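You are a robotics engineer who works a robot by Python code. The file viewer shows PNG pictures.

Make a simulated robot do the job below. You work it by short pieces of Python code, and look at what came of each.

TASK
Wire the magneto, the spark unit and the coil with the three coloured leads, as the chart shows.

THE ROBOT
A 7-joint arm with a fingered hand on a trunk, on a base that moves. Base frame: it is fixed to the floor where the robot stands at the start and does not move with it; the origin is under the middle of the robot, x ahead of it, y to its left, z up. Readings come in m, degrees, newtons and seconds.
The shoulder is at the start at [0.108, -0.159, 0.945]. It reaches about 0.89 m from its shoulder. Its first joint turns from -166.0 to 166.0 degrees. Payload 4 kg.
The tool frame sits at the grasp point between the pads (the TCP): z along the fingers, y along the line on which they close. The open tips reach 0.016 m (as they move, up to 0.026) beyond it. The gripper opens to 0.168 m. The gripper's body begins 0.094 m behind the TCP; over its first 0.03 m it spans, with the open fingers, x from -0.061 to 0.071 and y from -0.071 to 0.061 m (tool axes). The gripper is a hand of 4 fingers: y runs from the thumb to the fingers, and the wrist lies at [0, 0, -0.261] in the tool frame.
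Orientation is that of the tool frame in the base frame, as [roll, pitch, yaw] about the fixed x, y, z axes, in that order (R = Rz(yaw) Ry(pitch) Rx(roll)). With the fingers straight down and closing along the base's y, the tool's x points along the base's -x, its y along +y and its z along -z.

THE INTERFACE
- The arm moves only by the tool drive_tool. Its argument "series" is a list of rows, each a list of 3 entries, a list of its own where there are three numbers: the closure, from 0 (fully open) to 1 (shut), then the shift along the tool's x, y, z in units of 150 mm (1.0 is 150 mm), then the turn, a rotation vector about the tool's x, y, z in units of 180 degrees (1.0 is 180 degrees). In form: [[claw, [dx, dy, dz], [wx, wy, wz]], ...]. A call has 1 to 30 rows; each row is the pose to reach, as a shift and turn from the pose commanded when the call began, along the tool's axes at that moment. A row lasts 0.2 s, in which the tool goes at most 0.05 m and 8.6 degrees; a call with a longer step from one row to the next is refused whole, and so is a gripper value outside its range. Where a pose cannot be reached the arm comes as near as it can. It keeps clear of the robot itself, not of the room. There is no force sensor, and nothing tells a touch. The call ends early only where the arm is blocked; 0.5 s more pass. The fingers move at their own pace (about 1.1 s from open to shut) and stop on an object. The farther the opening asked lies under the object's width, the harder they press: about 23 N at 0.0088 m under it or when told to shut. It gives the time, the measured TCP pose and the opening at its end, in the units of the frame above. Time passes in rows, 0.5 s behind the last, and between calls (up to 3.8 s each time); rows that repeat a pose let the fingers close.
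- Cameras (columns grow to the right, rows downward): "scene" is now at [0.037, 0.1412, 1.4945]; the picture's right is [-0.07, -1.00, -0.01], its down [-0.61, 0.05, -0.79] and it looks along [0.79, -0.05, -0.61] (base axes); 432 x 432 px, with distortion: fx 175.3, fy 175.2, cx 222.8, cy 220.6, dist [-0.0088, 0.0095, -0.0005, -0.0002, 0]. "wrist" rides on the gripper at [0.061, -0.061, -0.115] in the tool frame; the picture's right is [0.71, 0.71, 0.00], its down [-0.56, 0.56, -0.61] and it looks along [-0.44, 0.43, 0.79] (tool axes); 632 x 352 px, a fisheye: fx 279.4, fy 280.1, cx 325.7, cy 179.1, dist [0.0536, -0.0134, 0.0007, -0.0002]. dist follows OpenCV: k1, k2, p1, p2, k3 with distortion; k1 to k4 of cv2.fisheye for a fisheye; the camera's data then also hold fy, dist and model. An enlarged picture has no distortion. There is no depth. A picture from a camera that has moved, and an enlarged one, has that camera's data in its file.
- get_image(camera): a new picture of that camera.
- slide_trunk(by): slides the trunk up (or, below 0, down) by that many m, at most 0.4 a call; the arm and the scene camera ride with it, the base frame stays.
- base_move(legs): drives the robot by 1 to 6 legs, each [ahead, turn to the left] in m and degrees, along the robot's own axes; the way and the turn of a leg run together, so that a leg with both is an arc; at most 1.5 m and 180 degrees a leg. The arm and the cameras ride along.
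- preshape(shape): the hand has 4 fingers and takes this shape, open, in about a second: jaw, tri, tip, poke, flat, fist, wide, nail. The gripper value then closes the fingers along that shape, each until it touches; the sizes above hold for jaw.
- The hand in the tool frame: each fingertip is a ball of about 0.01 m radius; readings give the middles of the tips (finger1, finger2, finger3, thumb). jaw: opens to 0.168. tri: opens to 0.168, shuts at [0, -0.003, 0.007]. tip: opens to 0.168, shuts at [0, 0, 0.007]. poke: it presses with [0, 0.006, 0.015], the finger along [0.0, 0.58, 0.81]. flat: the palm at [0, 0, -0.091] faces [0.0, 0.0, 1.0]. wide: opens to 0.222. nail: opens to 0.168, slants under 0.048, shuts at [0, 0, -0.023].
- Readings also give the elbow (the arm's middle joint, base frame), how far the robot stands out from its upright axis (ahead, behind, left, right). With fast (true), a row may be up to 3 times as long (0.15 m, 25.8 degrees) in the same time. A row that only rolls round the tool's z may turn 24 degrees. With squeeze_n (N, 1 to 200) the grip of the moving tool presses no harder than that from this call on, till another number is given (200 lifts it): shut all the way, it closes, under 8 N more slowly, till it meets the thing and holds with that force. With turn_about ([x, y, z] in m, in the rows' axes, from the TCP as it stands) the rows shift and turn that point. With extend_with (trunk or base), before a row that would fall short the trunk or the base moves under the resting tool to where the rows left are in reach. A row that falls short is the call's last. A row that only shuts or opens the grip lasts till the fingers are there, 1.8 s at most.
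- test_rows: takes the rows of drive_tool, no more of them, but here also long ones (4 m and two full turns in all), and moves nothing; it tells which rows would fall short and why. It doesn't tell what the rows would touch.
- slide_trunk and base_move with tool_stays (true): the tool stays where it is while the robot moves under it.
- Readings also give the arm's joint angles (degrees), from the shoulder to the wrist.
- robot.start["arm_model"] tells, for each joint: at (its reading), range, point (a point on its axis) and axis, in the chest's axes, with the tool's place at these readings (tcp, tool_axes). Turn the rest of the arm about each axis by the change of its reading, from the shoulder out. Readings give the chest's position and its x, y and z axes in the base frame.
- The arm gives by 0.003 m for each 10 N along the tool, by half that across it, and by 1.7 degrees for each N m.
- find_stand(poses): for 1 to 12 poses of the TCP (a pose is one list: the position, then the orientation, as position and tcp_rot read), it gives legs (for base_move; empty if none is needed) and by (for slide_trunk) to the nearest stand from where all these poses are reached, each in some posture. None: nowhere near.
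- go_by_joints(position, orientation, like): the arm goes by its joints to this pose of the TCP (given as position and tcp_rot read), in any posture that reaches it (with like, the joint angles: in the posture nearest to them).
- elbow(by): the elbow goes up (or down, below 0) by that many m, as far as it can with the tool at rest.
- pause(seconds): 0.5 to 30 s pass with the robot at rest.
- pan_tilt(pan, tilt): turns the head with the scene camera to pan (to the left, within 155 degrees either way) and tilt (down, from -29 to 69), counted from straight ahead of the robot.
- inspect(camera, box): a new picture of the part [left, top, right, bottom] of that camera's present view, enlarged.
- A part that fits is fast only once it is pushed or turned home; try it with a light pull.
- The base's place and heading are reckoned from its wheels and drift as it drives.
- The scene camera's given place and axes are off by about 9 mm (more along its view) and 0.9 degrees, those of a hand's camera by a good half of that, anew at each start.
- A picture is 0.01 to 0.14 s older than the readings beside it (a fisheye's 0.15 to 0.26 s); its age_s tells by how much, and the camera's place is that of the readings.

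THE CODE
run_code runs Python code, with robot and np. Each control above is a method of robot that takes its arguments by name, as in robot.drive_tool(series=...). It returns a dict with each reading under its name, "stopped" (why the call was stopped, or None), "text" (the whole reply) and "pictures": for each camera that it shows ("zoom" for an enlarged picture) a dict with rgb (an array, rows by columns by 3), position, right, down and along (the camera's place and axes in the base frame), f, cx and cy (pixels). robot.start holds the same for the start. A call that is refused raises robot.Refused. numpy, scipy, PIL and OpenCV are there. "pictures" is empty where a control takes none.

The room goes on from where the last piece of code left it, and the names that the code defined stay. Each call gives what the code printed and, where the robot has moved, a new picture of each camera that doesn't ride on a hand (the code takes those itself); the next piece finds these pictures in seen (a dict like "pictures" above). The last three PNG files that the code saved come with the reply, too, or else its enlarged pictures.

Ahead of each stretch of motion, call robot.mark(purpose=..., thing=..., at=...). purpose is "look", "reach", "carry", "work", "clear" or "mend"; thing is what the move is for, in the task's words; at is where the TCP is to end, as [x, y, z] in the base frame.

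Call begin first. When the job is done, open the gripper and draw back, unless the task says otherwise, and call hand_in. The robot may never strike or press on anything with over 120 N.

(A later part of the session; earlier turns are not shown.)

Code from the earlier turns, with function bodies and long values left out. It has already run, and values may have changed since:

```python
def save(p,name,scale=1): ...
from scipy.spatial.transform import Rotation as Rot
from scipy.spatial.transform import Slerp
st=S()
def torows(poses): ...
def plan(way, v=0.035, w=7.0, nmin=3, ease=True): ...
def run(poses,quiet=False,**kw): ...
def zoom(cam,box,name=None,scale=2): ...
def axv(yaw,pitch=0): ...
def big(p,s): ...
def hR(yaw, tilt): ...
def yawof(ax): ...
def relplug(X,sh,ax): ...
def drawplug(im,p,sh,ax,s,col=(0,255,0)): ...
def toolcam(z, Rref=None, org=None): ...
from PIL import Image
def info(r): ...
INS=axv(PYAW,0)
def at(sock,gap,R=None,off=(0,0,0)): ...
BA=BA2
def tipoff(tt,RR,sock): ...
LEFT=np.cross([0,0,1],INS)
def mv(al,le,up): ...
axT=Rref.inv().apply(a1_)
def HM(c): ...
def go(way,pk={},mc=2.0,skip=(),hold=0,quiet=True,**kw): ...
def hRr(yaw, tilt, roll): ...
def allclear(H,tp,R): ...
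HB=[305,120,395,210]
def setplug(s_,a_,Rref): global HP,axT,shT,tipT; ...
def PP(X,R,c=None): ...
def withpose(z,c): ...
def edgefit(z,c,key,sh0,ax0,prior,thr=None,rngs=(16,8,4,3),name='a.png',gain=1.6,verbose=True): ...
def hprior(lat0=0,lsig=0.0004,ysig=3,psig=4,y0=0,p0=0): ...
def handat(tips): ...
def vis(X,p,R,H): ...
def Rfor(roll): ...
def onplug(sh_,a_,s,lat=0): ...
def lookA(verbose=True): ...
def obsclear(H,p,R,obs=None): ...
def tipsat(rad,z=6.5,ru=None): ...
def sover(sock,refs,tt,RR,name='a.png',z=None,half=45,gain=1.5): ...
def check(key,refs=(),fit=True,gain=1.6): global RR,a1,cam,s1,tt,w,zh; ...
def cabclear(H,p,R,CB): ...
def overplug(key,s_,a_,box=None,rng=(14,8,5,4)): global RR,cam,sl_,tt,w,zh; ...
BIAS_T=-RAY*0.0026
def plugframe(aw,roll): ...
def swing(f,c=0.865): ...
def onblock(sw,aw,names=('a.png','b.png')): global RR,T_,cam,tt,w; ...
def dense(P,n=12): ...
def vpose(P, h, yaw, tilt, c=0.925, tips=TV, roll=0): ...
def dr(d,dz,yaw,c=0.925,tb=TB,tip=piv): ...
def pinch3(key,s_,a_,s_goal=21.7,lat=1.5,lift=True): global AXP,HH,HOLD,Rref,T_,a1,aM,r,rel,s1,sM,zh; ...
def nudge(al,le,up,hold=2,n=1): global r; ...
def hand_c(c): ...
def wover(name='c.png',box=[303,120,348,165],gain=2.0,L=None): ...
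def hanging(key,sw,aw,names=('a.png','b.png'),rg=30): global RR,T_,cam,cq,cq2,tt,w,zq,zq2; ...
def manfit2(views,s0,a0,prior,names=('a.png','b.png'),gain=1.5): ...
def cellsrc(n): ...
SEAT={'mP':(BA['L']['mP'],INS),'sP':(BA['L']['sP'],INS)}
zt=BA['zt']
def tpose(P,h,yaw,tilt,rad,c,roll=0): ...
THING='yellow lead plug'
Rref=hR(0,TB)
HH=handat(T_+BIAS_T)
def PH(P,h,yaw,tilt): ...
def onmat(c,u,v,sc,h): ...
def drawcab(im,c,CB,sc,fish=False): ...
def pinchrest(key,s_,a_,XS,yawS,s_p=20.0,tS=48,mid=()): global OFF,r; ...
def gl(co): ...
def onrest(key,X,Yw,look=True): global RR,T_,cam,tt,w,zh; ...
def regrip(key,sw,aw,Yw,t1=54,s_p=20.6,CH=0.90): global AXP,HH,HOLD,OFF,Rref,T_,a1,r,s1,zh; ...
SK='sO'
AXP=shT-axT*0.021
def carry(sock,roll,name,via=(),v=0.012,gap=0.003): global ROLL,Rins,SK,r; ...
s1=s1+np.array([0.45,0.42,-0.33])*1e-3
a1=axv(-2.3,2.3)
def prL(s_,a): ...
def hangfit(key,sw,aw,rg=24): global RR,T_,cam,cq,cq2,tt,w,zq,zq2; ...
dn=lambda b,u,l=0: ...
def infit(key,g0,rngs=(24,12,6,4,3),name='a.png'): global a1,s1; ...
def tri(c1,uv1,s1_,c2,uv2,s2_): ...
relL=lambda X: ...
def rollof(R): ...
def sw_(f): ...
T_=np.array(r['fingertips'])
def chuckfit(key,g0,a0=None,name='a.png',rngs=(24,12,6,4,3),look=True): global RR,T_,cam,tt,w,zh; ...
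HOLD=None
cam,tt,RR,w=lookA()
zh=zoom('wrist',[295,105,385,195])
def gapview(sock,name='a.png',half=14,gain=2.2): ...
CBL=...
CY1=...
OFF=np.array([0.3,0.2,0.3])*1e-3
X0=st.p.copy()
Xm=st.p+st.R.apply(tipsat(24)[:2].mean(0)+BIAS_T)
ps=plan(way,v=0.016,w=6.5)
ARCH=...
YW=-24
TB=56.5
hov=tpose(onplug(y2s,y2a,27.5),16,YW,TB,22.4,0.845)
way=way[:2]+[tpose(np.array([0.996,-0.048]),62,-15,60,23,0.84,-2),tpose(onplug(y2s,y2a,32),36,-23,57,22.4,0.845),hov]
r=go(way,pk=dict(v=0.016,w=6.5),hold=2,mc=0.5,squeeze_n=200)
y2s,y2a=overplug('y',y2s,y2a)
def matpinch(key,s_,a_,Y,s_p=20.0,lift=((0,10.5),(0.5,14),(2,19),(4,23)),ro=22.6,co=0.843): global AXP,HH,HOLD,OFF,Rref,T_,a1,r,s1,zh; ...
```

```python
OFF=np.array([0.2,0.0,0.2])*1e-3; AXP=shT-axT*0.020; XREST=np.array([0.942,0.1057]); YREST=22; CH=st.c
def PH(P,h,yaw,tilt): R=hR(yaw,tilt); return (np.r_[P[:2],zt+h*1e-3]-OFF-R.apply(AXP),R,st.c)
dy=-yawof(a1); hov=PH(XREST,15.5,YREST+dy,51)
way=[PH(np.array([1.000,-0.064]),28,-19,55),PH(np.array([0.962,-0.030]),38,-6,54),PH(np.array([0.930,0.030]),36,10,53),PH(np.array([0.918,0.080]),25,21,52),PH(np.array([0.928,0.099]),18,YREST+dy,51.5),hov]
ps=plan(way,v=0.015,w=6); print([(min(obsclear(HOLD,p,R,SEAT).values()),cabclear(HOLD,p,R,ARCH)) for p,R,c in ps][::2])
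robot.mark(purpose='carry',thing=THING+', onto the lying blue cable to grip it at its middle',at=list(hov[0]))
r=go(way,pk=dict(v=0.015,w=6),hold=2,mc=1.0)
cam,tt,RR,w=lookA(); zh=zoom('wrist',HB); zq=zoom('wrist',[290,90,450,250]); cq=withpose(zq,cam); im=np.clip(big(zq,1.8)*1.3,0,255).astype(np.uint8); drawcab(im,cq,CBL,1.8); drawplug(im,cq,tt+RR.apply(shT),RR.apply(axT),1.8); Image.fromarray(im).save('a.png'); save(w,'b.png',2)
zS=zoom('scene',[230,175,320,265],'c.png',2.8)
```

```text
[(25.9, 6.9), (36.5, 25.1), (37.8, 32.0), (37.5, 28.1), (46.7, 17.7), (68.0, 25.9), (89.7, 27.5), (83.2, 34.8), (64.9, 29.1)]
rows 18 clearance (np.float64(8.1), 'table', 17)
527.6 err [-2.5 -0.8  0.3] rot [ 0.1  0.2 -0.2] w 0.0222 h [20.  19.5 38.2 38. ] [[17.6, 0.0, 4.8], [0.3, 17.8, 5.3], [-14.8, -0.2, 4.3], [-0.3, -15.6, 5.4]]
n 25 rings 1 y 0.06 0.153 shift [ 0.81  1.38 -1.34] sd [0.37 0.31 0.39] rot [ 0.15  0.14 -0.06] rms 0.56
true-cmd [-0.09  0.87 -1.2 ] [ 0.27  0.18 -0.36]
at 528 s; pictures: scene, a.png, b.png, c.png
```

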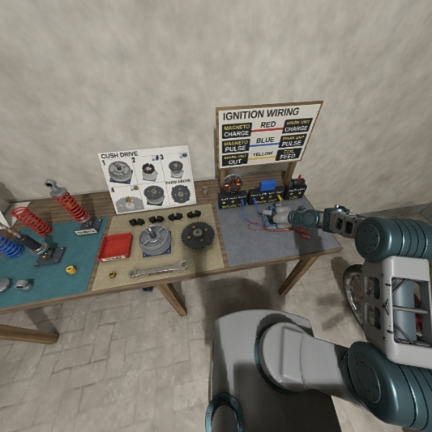

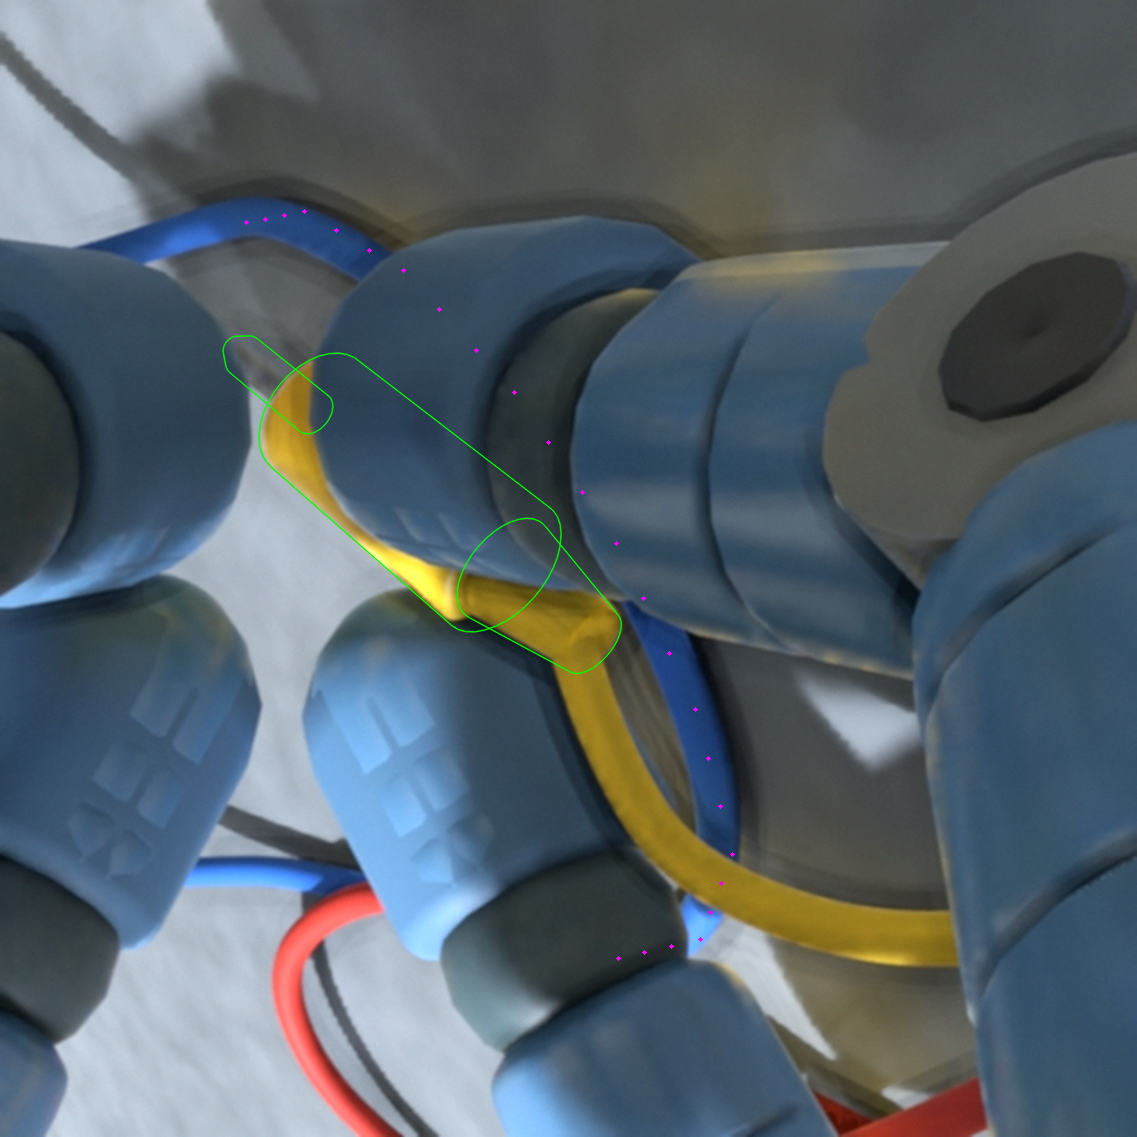

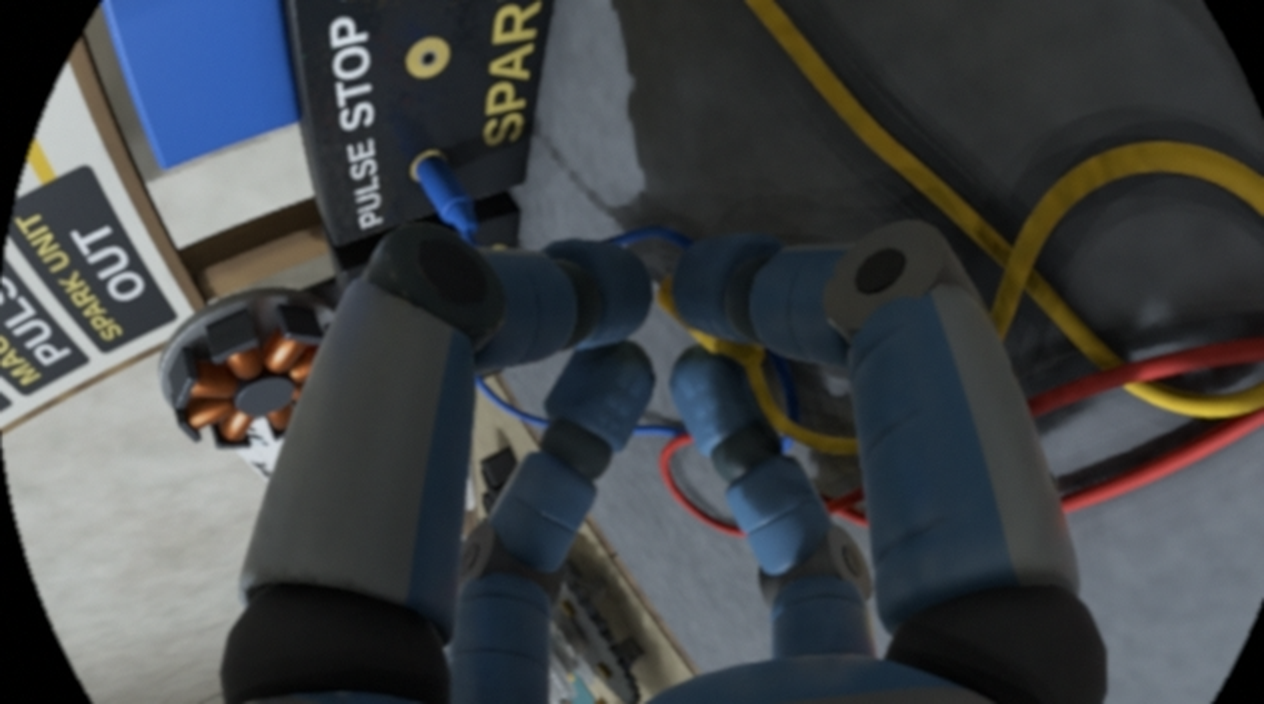

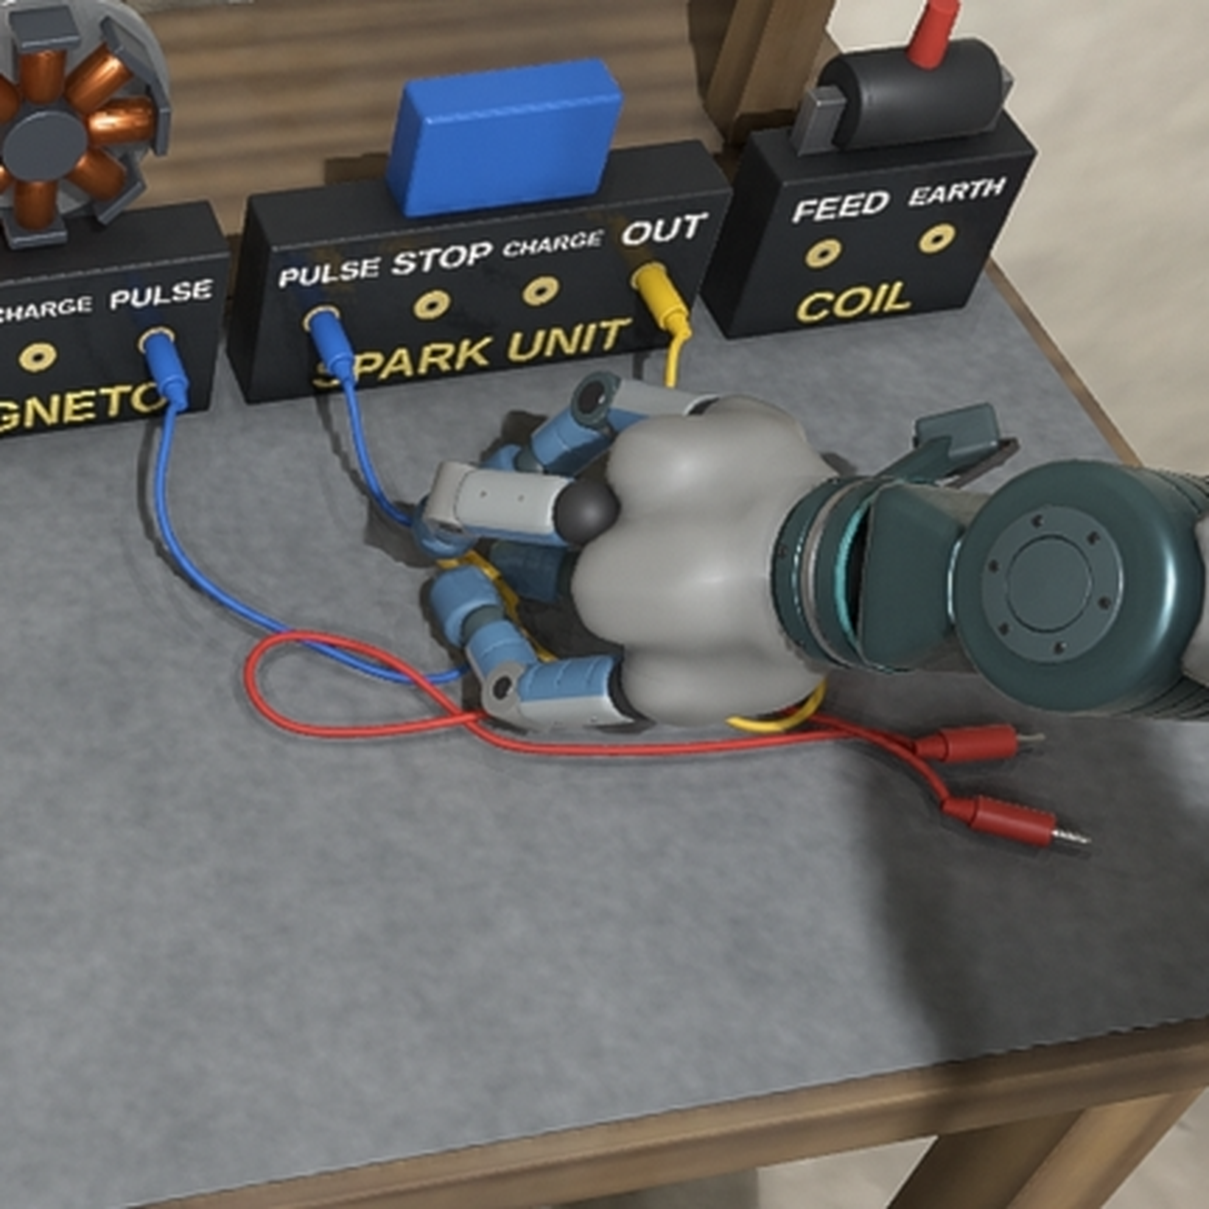

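```python
def setrest(X,Yw,tS,s_p=20.6):
    # lay the held plug with its point AXP on X, open, and sink the tips beside it
    global r,OFF,HOLD
    Pn=tt+RR.apply(AXP); d=np.r_[X[:2]-Pn[:2],zt+0.0092-Pn[2]]; print('to rest',(d*1e3).round(1)); p0=st.p.copy(); e=tt-st.p; d[2]-=max(0,0.0008-e[2])*0.7
    r=run([(p0+d*np.array(f),st.R,st.c) for f in ((0.6,0.6,0.3),(1,1,0.7),(1,1,1),(1,1,1))],quiet=True); info(r); HOLD=None
    OFF=np.array([e[0],e[1],0.0003]); aS=axv(Yw,0); Xm=st.p+e+st.R.apply(T_[:2].mean(0)+BIAS_T); s0=(X[:2]-Xm[:2])@aS[:2]*1e3; h0=(Xm[2]-e[2]+0.0003-zt)*1e3
    q=lambda s,h,rad,c:tpose(np.r_[X[:2],0]-aS*s*1e-3,h,Yw,tS,rad,c)
    r=run([q(s0+0.3,h0,21,0.84),q(s0+1,h0-1.5,23,0.838),q((s0+s_p-18)/2,10.5,23,0.838),q(s_p-18,9.8,23,0.838)],quiet=True,squeeze_n=200); info(r)
Yh=yawof(st.R.apply([0,0,1])); print(Yh)
setrest(XREST,Yh,51)
sw,aw=onrest('y',XREST,Yh-1); save(w,'b.png',2)
```

```text
24.35762560262784
to rest [ 0.4 -1.  -4.9]
528.6 err [-0.  -0.3 -0.3] rot [ 0.3  0.2 -0.1] w 0.0222 h [13.  12.6 31.4 31.1] [[17.6, 0.0, 4.8], [0.3, 17.8, 5.3], [-14.8, -0.2, 4.3], [-0.3, -15.6, 5.4]]
529.6 err [ 1.3 -0.5  0.2] rot [ 0.2 -0.1 -0.3] w 0.0269 h [ 9.   9.3 33.7 34.1] [[21.8, 0.0, 6.2], [-0.7, 22.1, 6.2], [-23.3, 0.1, 6.4], [-0.2, -23.8, 6.4]]
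n 27 rings 1 y 0.06 0.304 shift [0.06 0.67 0.7 ] sd [0.29 0.11 0.3 ] rot [0.04 0.14 0.07] rms 0.49
true-cmd [-0.13  0.73  1.18] [ 0.17  0.25 -0.24]
sh [957.12 120.25 809.27] yaw,pitch [41.6 -8.9] sd [0.36 0.71 0.46 0.45 0.5 ] n 62 rms 0.097 tip [967.03 129.03 807.21] s23 [940.11 105.18 812.82]
h sh 6.1 h s21 9.3 balls (along,left,up) [array([-28.4, -14.9,   1. ]), array([-19. ,  15.2,   2.9])] h [np.float64(11.5), np.float64(11.8)]
at 530 s; pictures: scene, a.png, b.png
```

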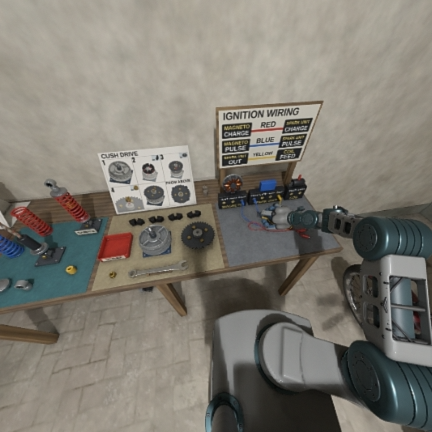

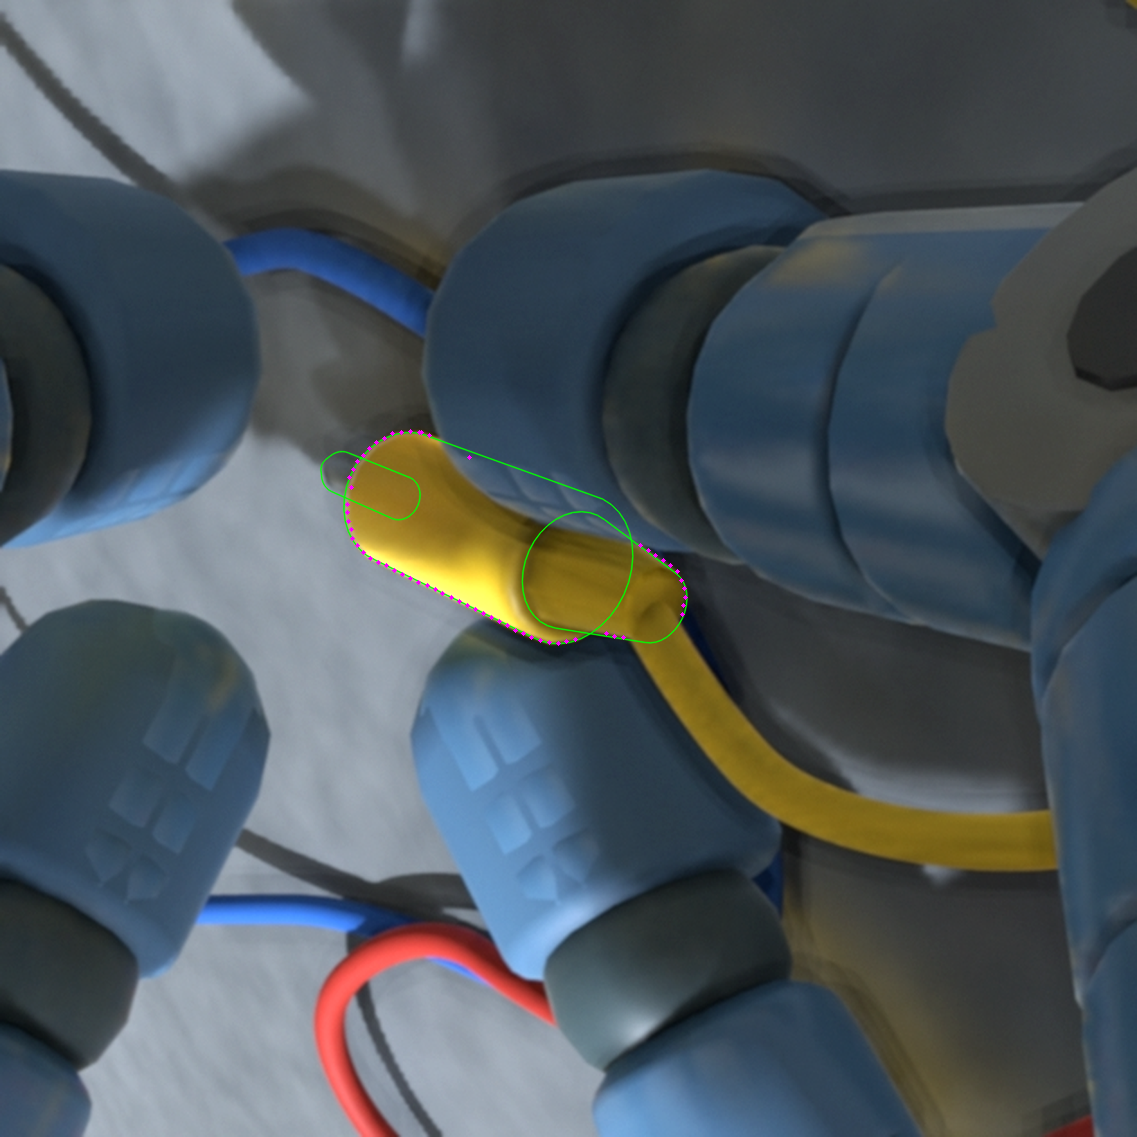

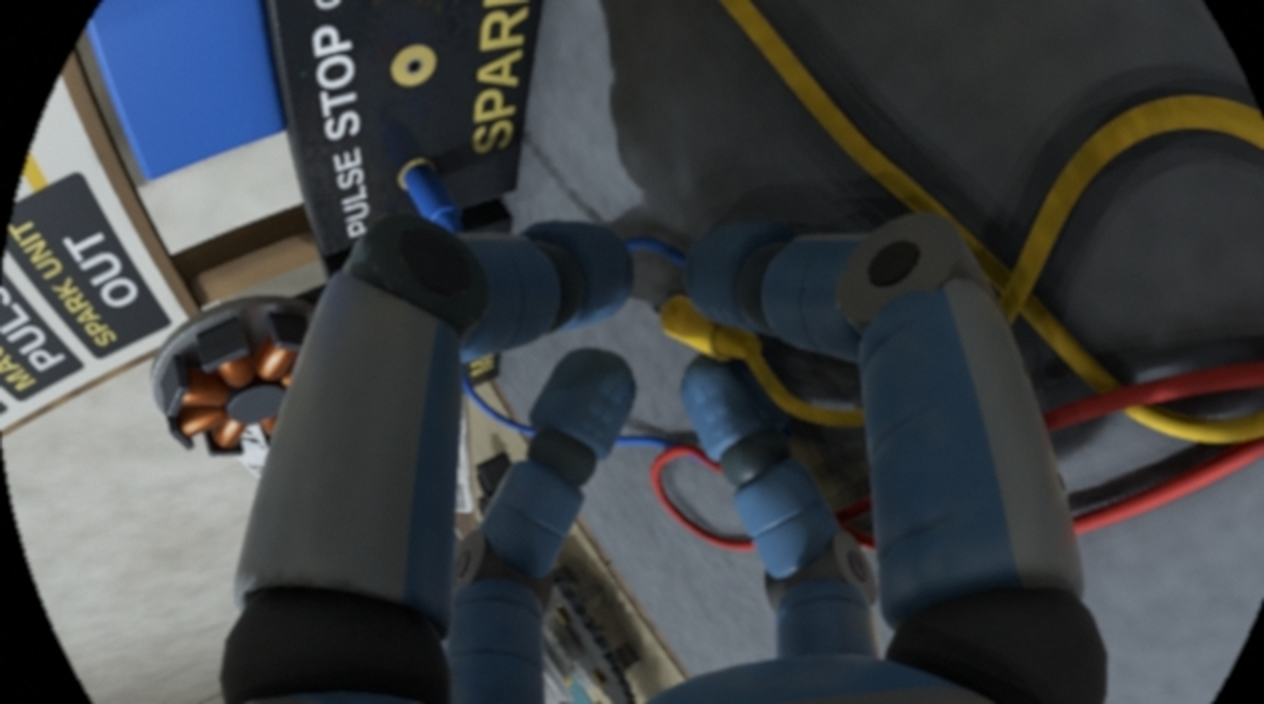

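```python
sw,aw=edgefit(zh,withpose(zh,cam),'y',sw,aw,lambda s_,a:[(s_[2]-zt-0.0059)/0.0004],rngs=(6,4,3),name='a.png',gain=1.2)
Q=np.vstack([np.linspace(CBL[i],CBL[i+1],20) for i in range(len(CBL)-1)]); rq=np.array([relplug(q,sw,axv(yawof(aw),0)) for q in Q]); print('crossing at s',rq[np.argmin(np.abs(rq[:,1])+100*(np.abs(rq[:,0]-20)>12))].round(1),'h s21',((sw-aw*0.021)[2]-zt)*1e3)
OFF=np.zeros(3)
for yw in (34,38,42):
    for s in (20,21.5):
        p,R,c=tpose(onplug(sw,aw,s),9.8,yw,47,22,0.84); Pb=R.apply(tipsat(22)[:2]+BIAS_T)+p
        print(yw,s,[round(float(np.linalg.norm((Q-b)[:,:2],axis=1).min())*1e3,1) for b in Pb],robot.test_rows(series=torows([(p,R,c)]))['text'][:22].strip())
```

```text
sh [956.93 120.08 809.35] yaw,pitch [42.  -9.2] sd [0.29 0.57 0.36 0.36 0.43] n 60 rms 0.076 tip [966.76 128.93 807.2 ] s23 [940.06 104.89 813.04]
crossing at s [21.2  0.2 -4.4] h s21 9.527627754555844
34 20 [10.7, 11.2] every row is in reach
34 21.5 [11.6, 9.8] every row is in reach
38 20 [10.1, 10.2] every row is in reach
38 21.5 [11.0, 8.9] every row is in reach
42 20 [9.4, 9.3] every row is in reach
42 21.5 [10.3, 7.9] every row is in reach
at 530 s; pictures: scene, a.png
```

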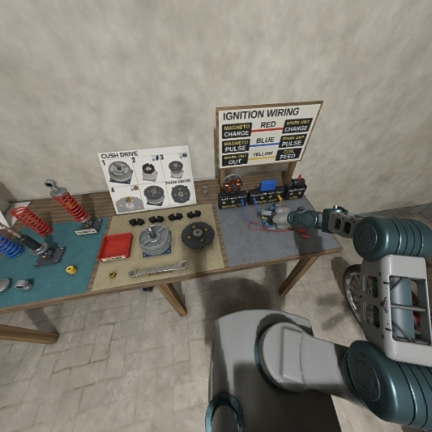

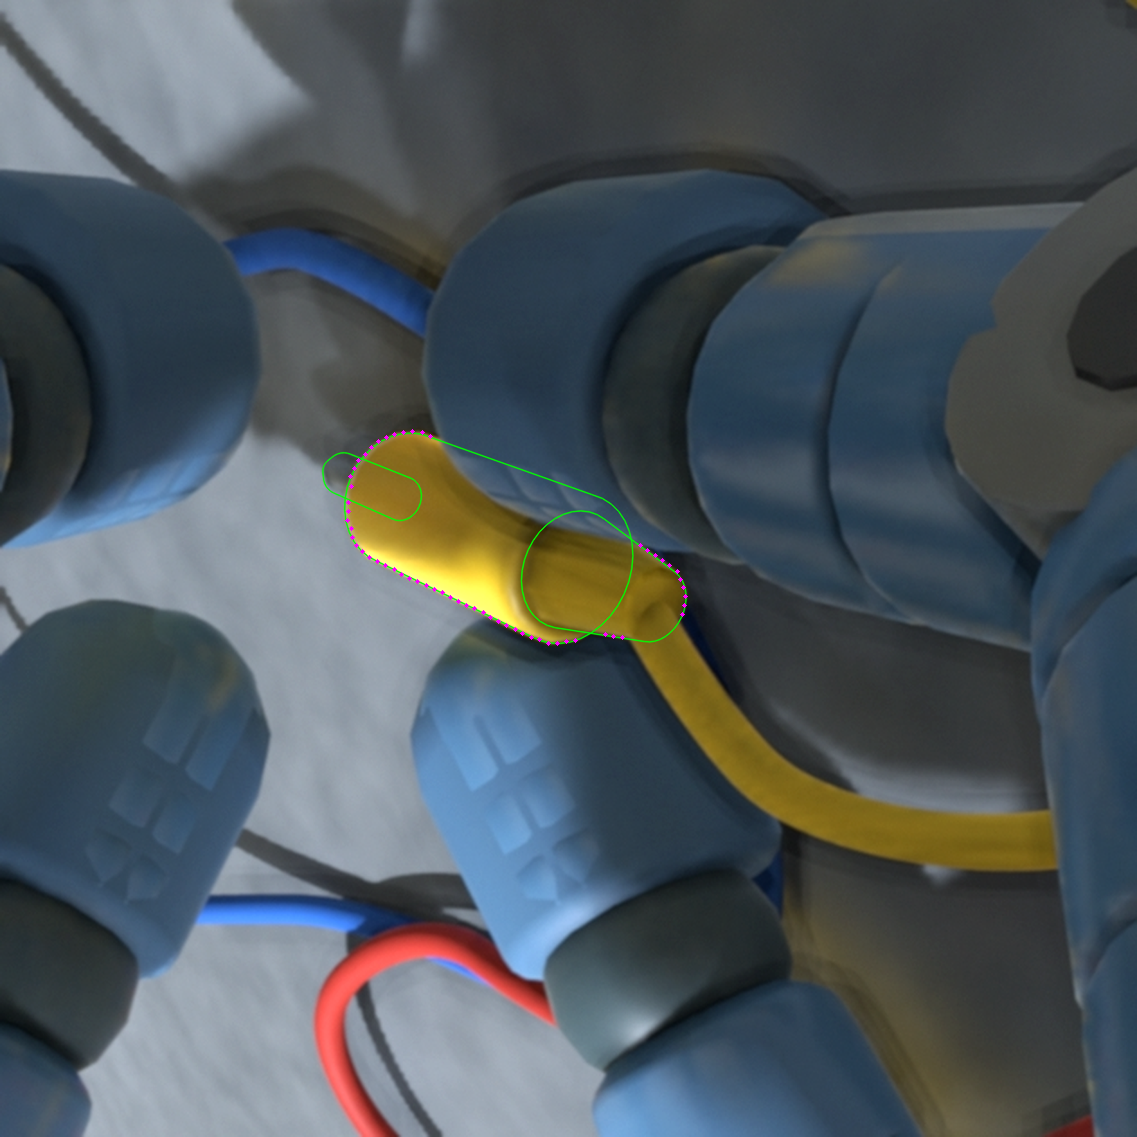

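```python
def regrip(key,sw,aw,Yw,t1=54,s_o=20.5,CH=0.90):
    global r,OFF,Rref,s1,a1,zh,T_,AXP,HH,HOLD
    e=tt-st.p; OFF=np.array([e[0],e[1],0.0003]); P=lambda s:onplug(sw,aw,s); Rn=st.R; t0=np.degrees(np.arccos(-Rn.apply([0,0,1])[2])); y0=yawof(Rn.apply([0,0,1]))
    Xm=tt+RR.apply(T_[:2].mean(0)+BIAS_T); n=max(2,int(np.ceil(np.hypot(Yw-y0,t1-t0)/4.5))); fs=np.linspace(0,1,n+1)[1:]
    rows=[tpose(Xm+(P(s_o)-Xm)*f,10.6,y0+(Yw-y0)*f,t0+(t1-t0)*f,23,0.836) for f in fs]+[tpose(P(s_o),8.5,Yw,t1,23,0.836),tpose(P(s_o),8.0,Yw,t1,23,0.836)]
    r=run(rows,quiet=True,squeeze_n=200); info(r); s_p=s_o-1.2
    r=run([tpose(P(s_p+0.6),8.3,Yw,t1,20.5,CH),tpose(P(s_p),8.4,Yw,t1,19.2,CH)],quiet=True,squeeze_n=4); info(r)
    robot.mark(purpose='carry',thing=THING,at=list(tpose(P(s_p),22,Yw,t1,19.2,CH)[0]))
    r=run([tpose(P(s_p),h,Yw,t1,19.2,CH) for h in (10.8,14,18,21.5,22.5)],quiet=True); info(r)
    tr=t1-np.degrees(np.arcsin(aw[2])); Rref=hR(0,tr); zh=zoom('wrist',HB); T_=np.array(r['fingertips']); LP=Rref.apply(T_[:2].mean(0)+BIAS_T)
    s1,a1=edgefit(zh,toolcam(zh,Rref),key,LP+np.array([s_o+0.5,0,-1])*1e-3,axv(0,0),hprior(LP[1]-0.0001,0.0004,1.5,4,0,0),name='a.png',rngs=(30,24,16,8,4,3),gain=1.2)
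    setplug(s1,a1,Rref); AXP=shT-axT*0.021; HH=handat(T_+BIAS_T); HOLD=np.vstack([HH,HP]); print('t_rel',round(tr+np.degrees(-np.arcsin(a1[2])),1),'s,lat,o',relplug(LP,s1,a1).round(1))
regrip('y',sw,aw,38,t1=47,s_o=20.3)
```

```text
531.4 err [ 0.  -2.1  2.9] rot [-0.3 -0.4 -0.2] w 0.0271 h [ 9.9  9.9 32.8 33.5] [[21.8, 0.0, 6.2], [-0.7, 22.1, 6.2], [-23.3, 0.1, 6.4], [-0.2, -23.8, 6.4]]
532.4 err [ 0.7 -0.2  2.1] rot [-0.  -0.2 -0.1] w 0.0228 h [10.   9.  28.3 28.3] [[18.7, -0.2, 4.9], [-0.4, 19.9, 5.6], [-15.6, 0.0, 3.9], [0.4, -16.8, 4.6]]
533.8 err [ 0.5 -0.3 -0.7] rot [ 0.1 -0.3 -0.5] w 0.0196 h [20.2 20.  38.5 38.9] [[18.8, 0.1, 6.2], [0.6, 18.8, 6.0], [-13.4, 0.1, 3.8], [0.1, -15.3, 4.7]]
sh [ 17.79   1.42 -15.04] yaw,pitch [7.1 0.4] sd [0.36 0.27 0.22 0.34 0.4 ] n 92 rms 0.055 tip [ 31.09   3.07 -14.95] s23 [ -5.03  -1.43 -15.19]
t_rel 55.9 s,lat,o [22.  -0.4  1.8]
at 534 s; pictures: scene, a.png
```

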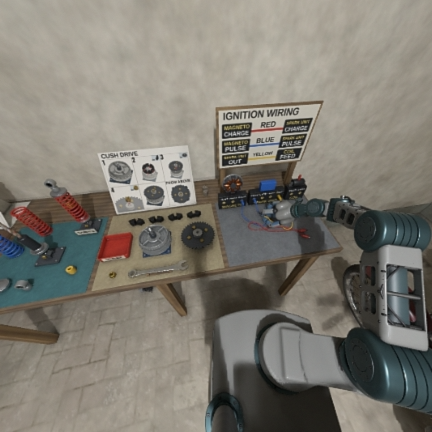

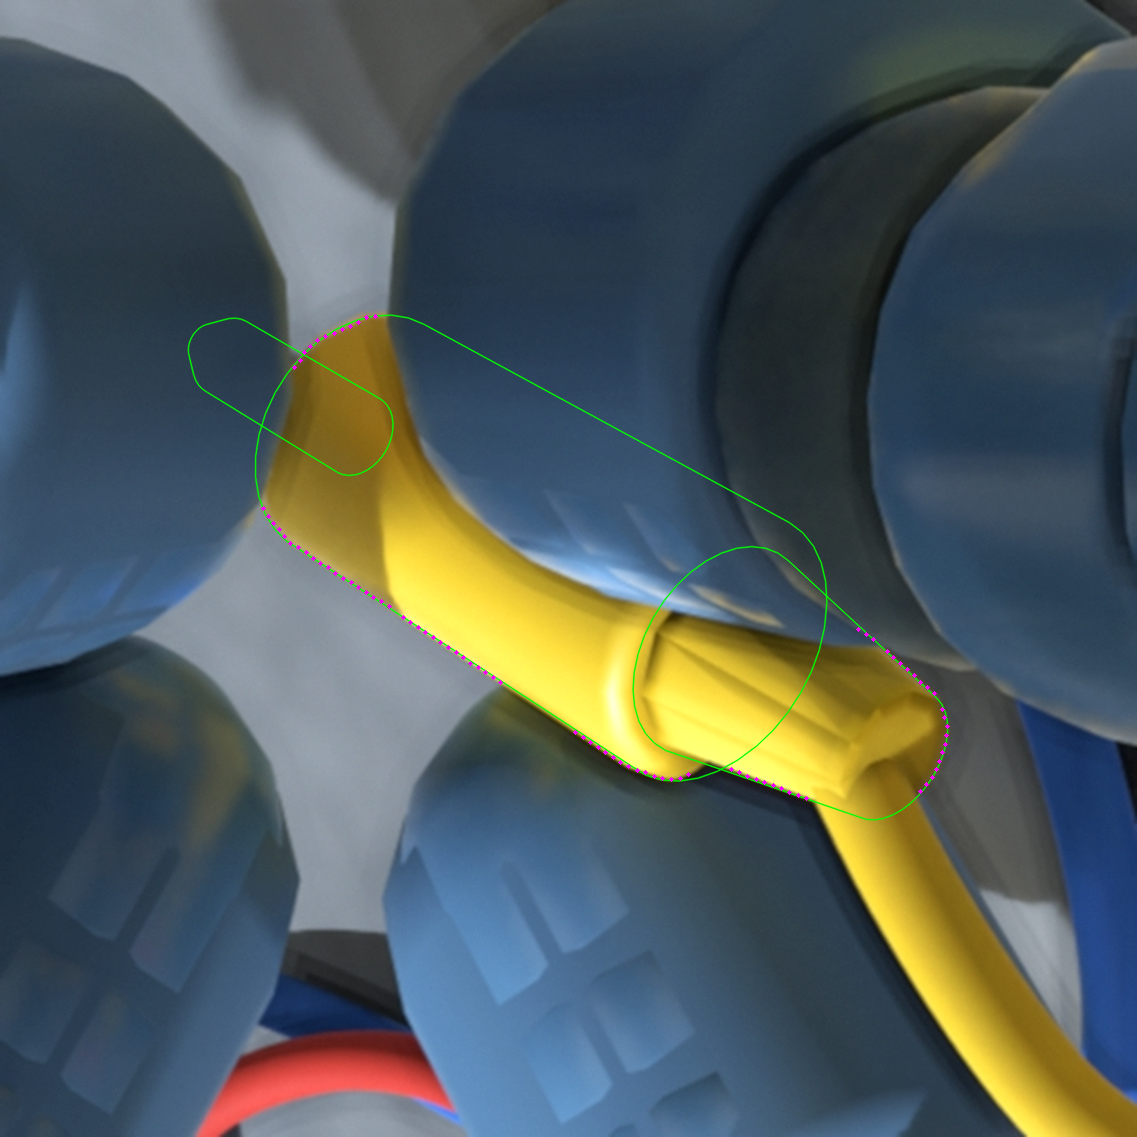

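```python
Rf_=Rfor(-22); sl=Slerp([0,1],Rot.concatenate([st.R,Rf_])); X3=lambda x,y,h:np.array([x,y,zt+h*1e-3])
print({k:float(v) for k,v in allclear(HH,at('cF',-0.0139,Rf_),Rf_).items()},obsclear(HH,at('cF',-0.0139,Rf_),Rf_,SEAT),vis(BA['L']['cF'],at('cF',0.002,Rf_),Rf_,HH))
via=[PP(X3(0.940,0.085,34),sl(0.15)),PP(X3(0.940,0.020,50),sl(0.5)),PP(X3(0.968,-0.052,52),sl(0.85))]
ps=plan(via+[(at('cF',0.016,Rf_),Rf_,st.c)],v=0.016,w=6.5); print([cabclear(HOLD,p,R,ARCH) for p,R,c in ps])
SOFF=[0.45,1.0]
carry('cF',-22,'yellow lead plug to coil FEED',via=via,v=0.016)
def check2(key,rngs=(16,8,6,4,3),gain=1.1):
    global cam,tt,RR,w,zh,s1,a1
    zh=zoom('wrist',HB); LP=Rref.apply(T_[:2].mean(0)+BIAS_T)
    s1,a1=edgefit(zh,toolcam(zh,Rref),key,s1,a1,hprior(LP[1]+0.0000,0.00025,2,2,yawof(a1),np.degrees(np.arcsin(a1[2]))),name='b.png',rngs=rngs,gain=gain); setplug(s1,a1,Rref); print('s,lat,o',relplug(LP,s1,a1).round(1))
    cam,tt,RR,w=lookA(); o=tipoff(tt,RR,SK); sover(SK,[],tt,RR,'a.png'); return o
o=check2('y'); zq,cq=wover()
```

```text
{'coilbox': -0.7, 'coil': 8.7} {'mP': 226.9, 'sP': 160.8, 'sO': 35.8} 6.2
[23.6, 26.4, 28.0, 29.3, 31.5, 34.2, 36.4, 28.8, 26.0, 29.2, 37.1, 46.3, 50.4, 51.6, 50.5, 49.5]
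22 (np.float64(2.7), 'coilbox', 19) 37.6
538.3 err [-1.1 -0.6 -0.9] rot [-0.1 -0.1 -0.2] w 0.0196 h [40.1 49.6 66.8 59.7] [[18.8, 0.1, 6.2], [0.6, 18.8, 6.0], [-13.4, 0.1, 3.8], [0.1, -15.3, 4.7]]
sh [ 17.56   0.78 -14.53] yaw,pitch [6.3 0.9] sd [0.25 0.19 0.15 0.28 0.32] n 101 rms 0.05 tip [ 30.88   2.25 -14.31] s23 [ -5.3   -1.73 -14.91]
s,lat,o [21.7 -0.1  1.3]
n 21 rings 1 y -0.139 0.027 shift [0.73 1.83 0.13] sd [0.35 0.22 0.31] rot [ 0.1   0.16 -0.02] rms 0.5
true-cmd [-0.18  0.9  -1.1 ] [ 0.09 -0.   -0.21]
tip along,left,up [-3.28 -0.37 -0.49] yaw,pitch err -1.2 0.2
at 538 s; pictures: scene, b.png, a.png, c.png
```

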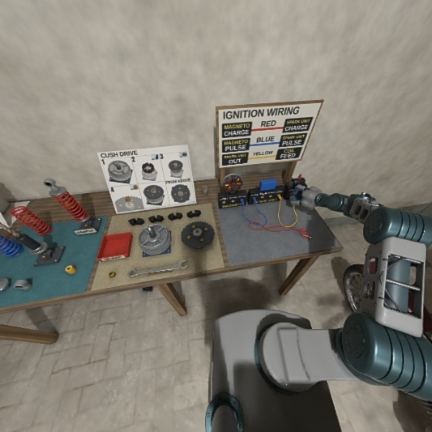

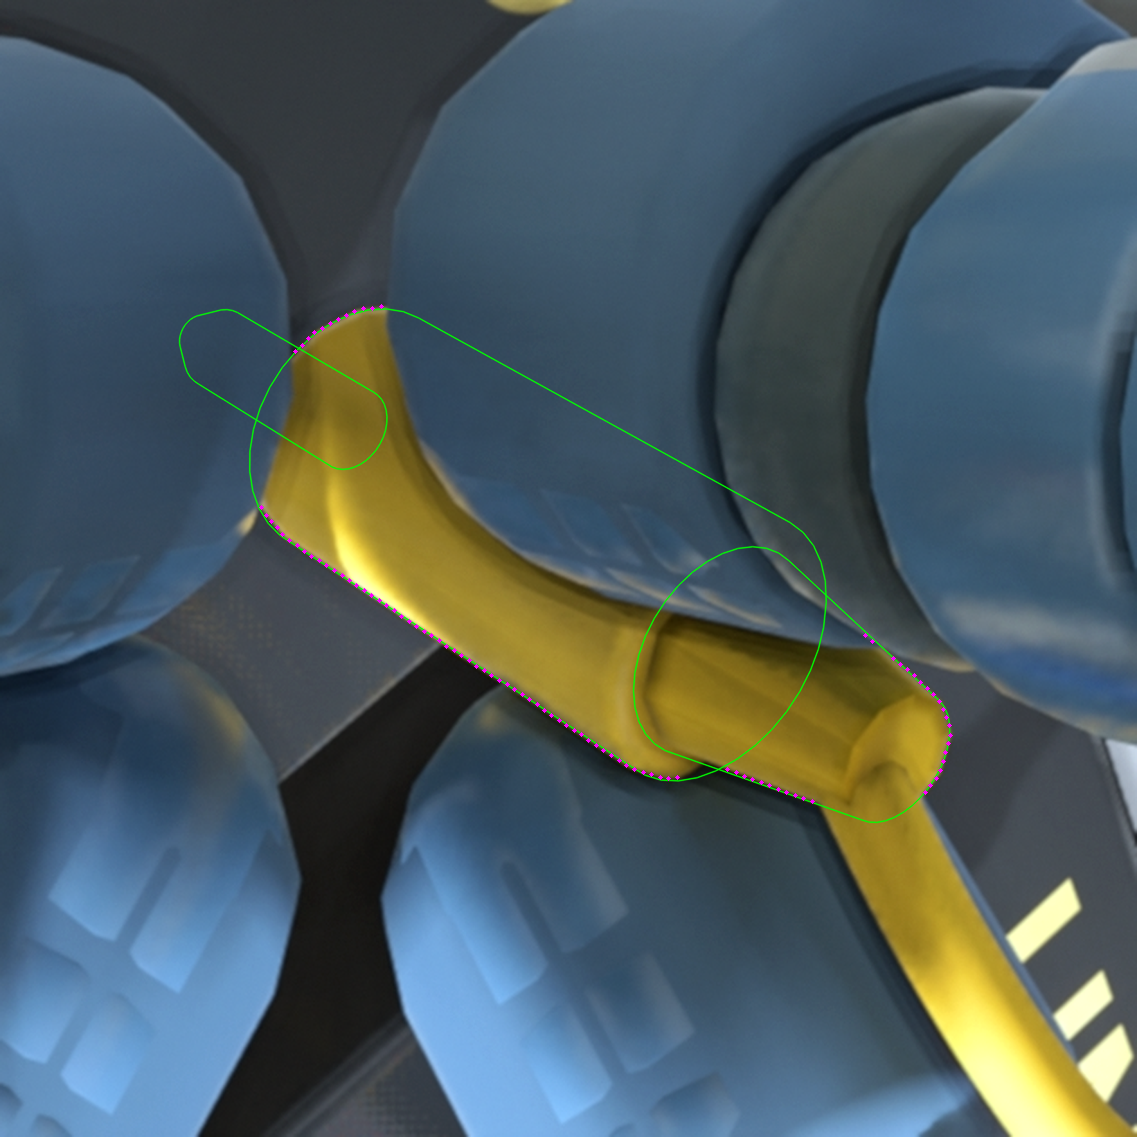

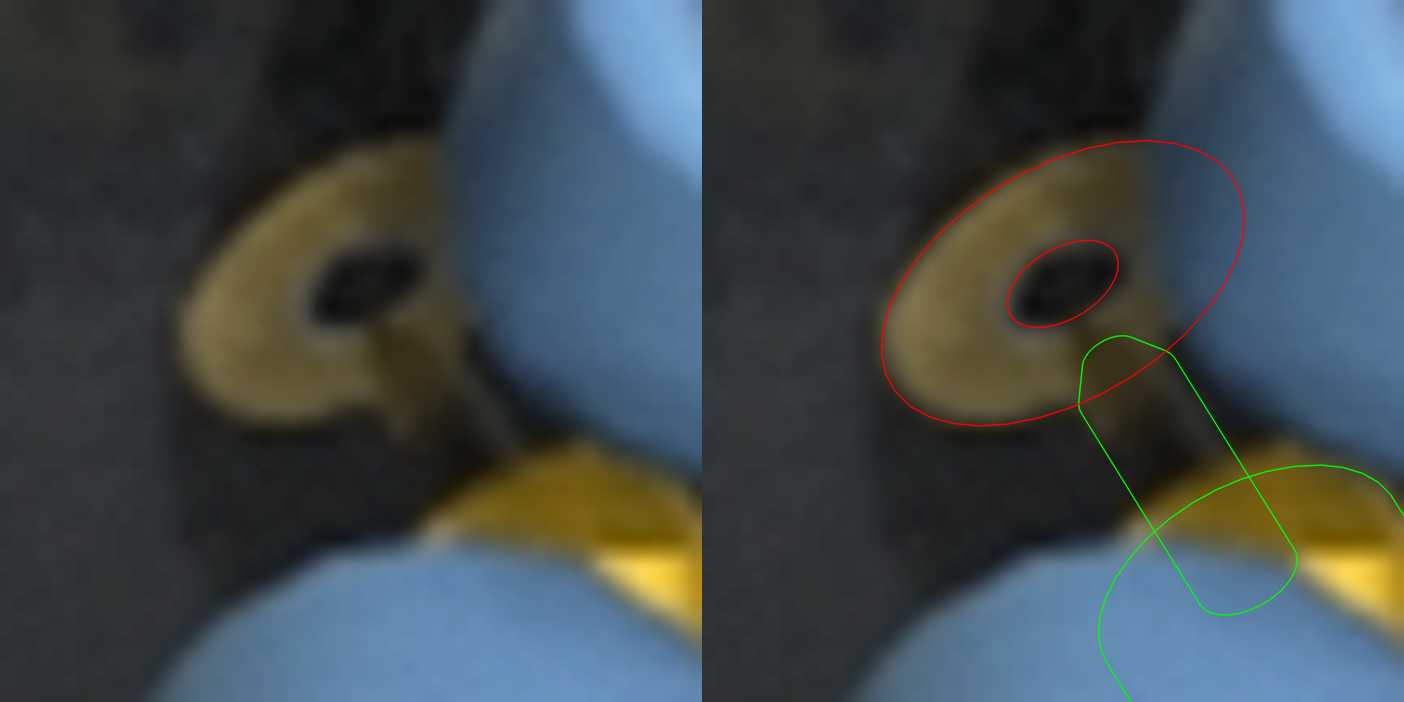

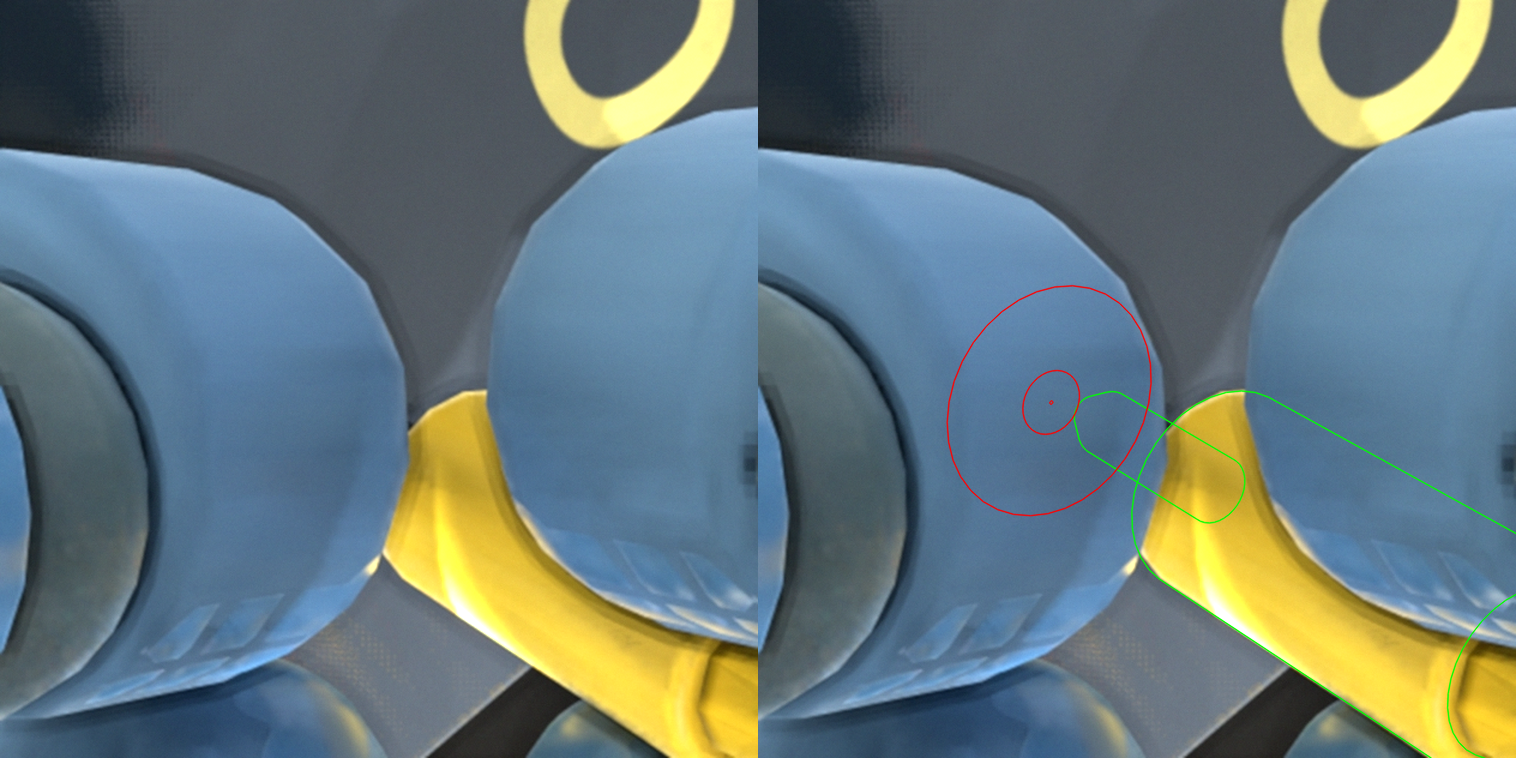

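```python
s1=s1+np.array([0.4,0.38,-0.3])*1e-3; a1=axv(6.6,0.7); setplug(s1,a1,Rref); tipoff(tt,RR,SK)
robot.mark(purpose='work',thing='yellow lead plug into coil FEED',at=list(st.p+mv(17,0,0.5)))
p0=st.p.copy(); r=run([(p0+mv(*d),st.R,st.c) for d in ((0.8,-0.1,0.3),(1.9,-0.15,0.45),(2.7,-0.15,0.45),(2.7,-0.15,0.45),(2.7,-0.15,0.45))],quiet=True); info(r)
o=check('y',fit=False,gain=1.1)
```

```text
tip along,left,up [-2.84  0.14 -0.67] yaw,pitch err -0.8 0.1
539.4 err [-1.7 -0.7 -1.6] rot [-0.1 -0.1 -0.2] w 0.0196 h [39.8 49.3 66.5 59.4] [[18.8, 0.1, 6.2], [0.6, 18.8, 6.0], [-13.4, 0.1, 3.8], [0.1, -15.3, 4.7]]
n 21 rings 1 y -0.139 0.027 shift [-0.24  0.88  1.06] sd [0.35 0.21 0.31] rot [ 0.06  0.16 -0.03] rms 0.5
true-cmd [-1.47  0.56 -0.51] [ 0.04  0.01 -0.2 ]
tip along,left,up [-1.42 -0.38  0.35] yaw,pitch err -0.8 0.1
at 539 s; pictures: scene, b.png, a.png
```

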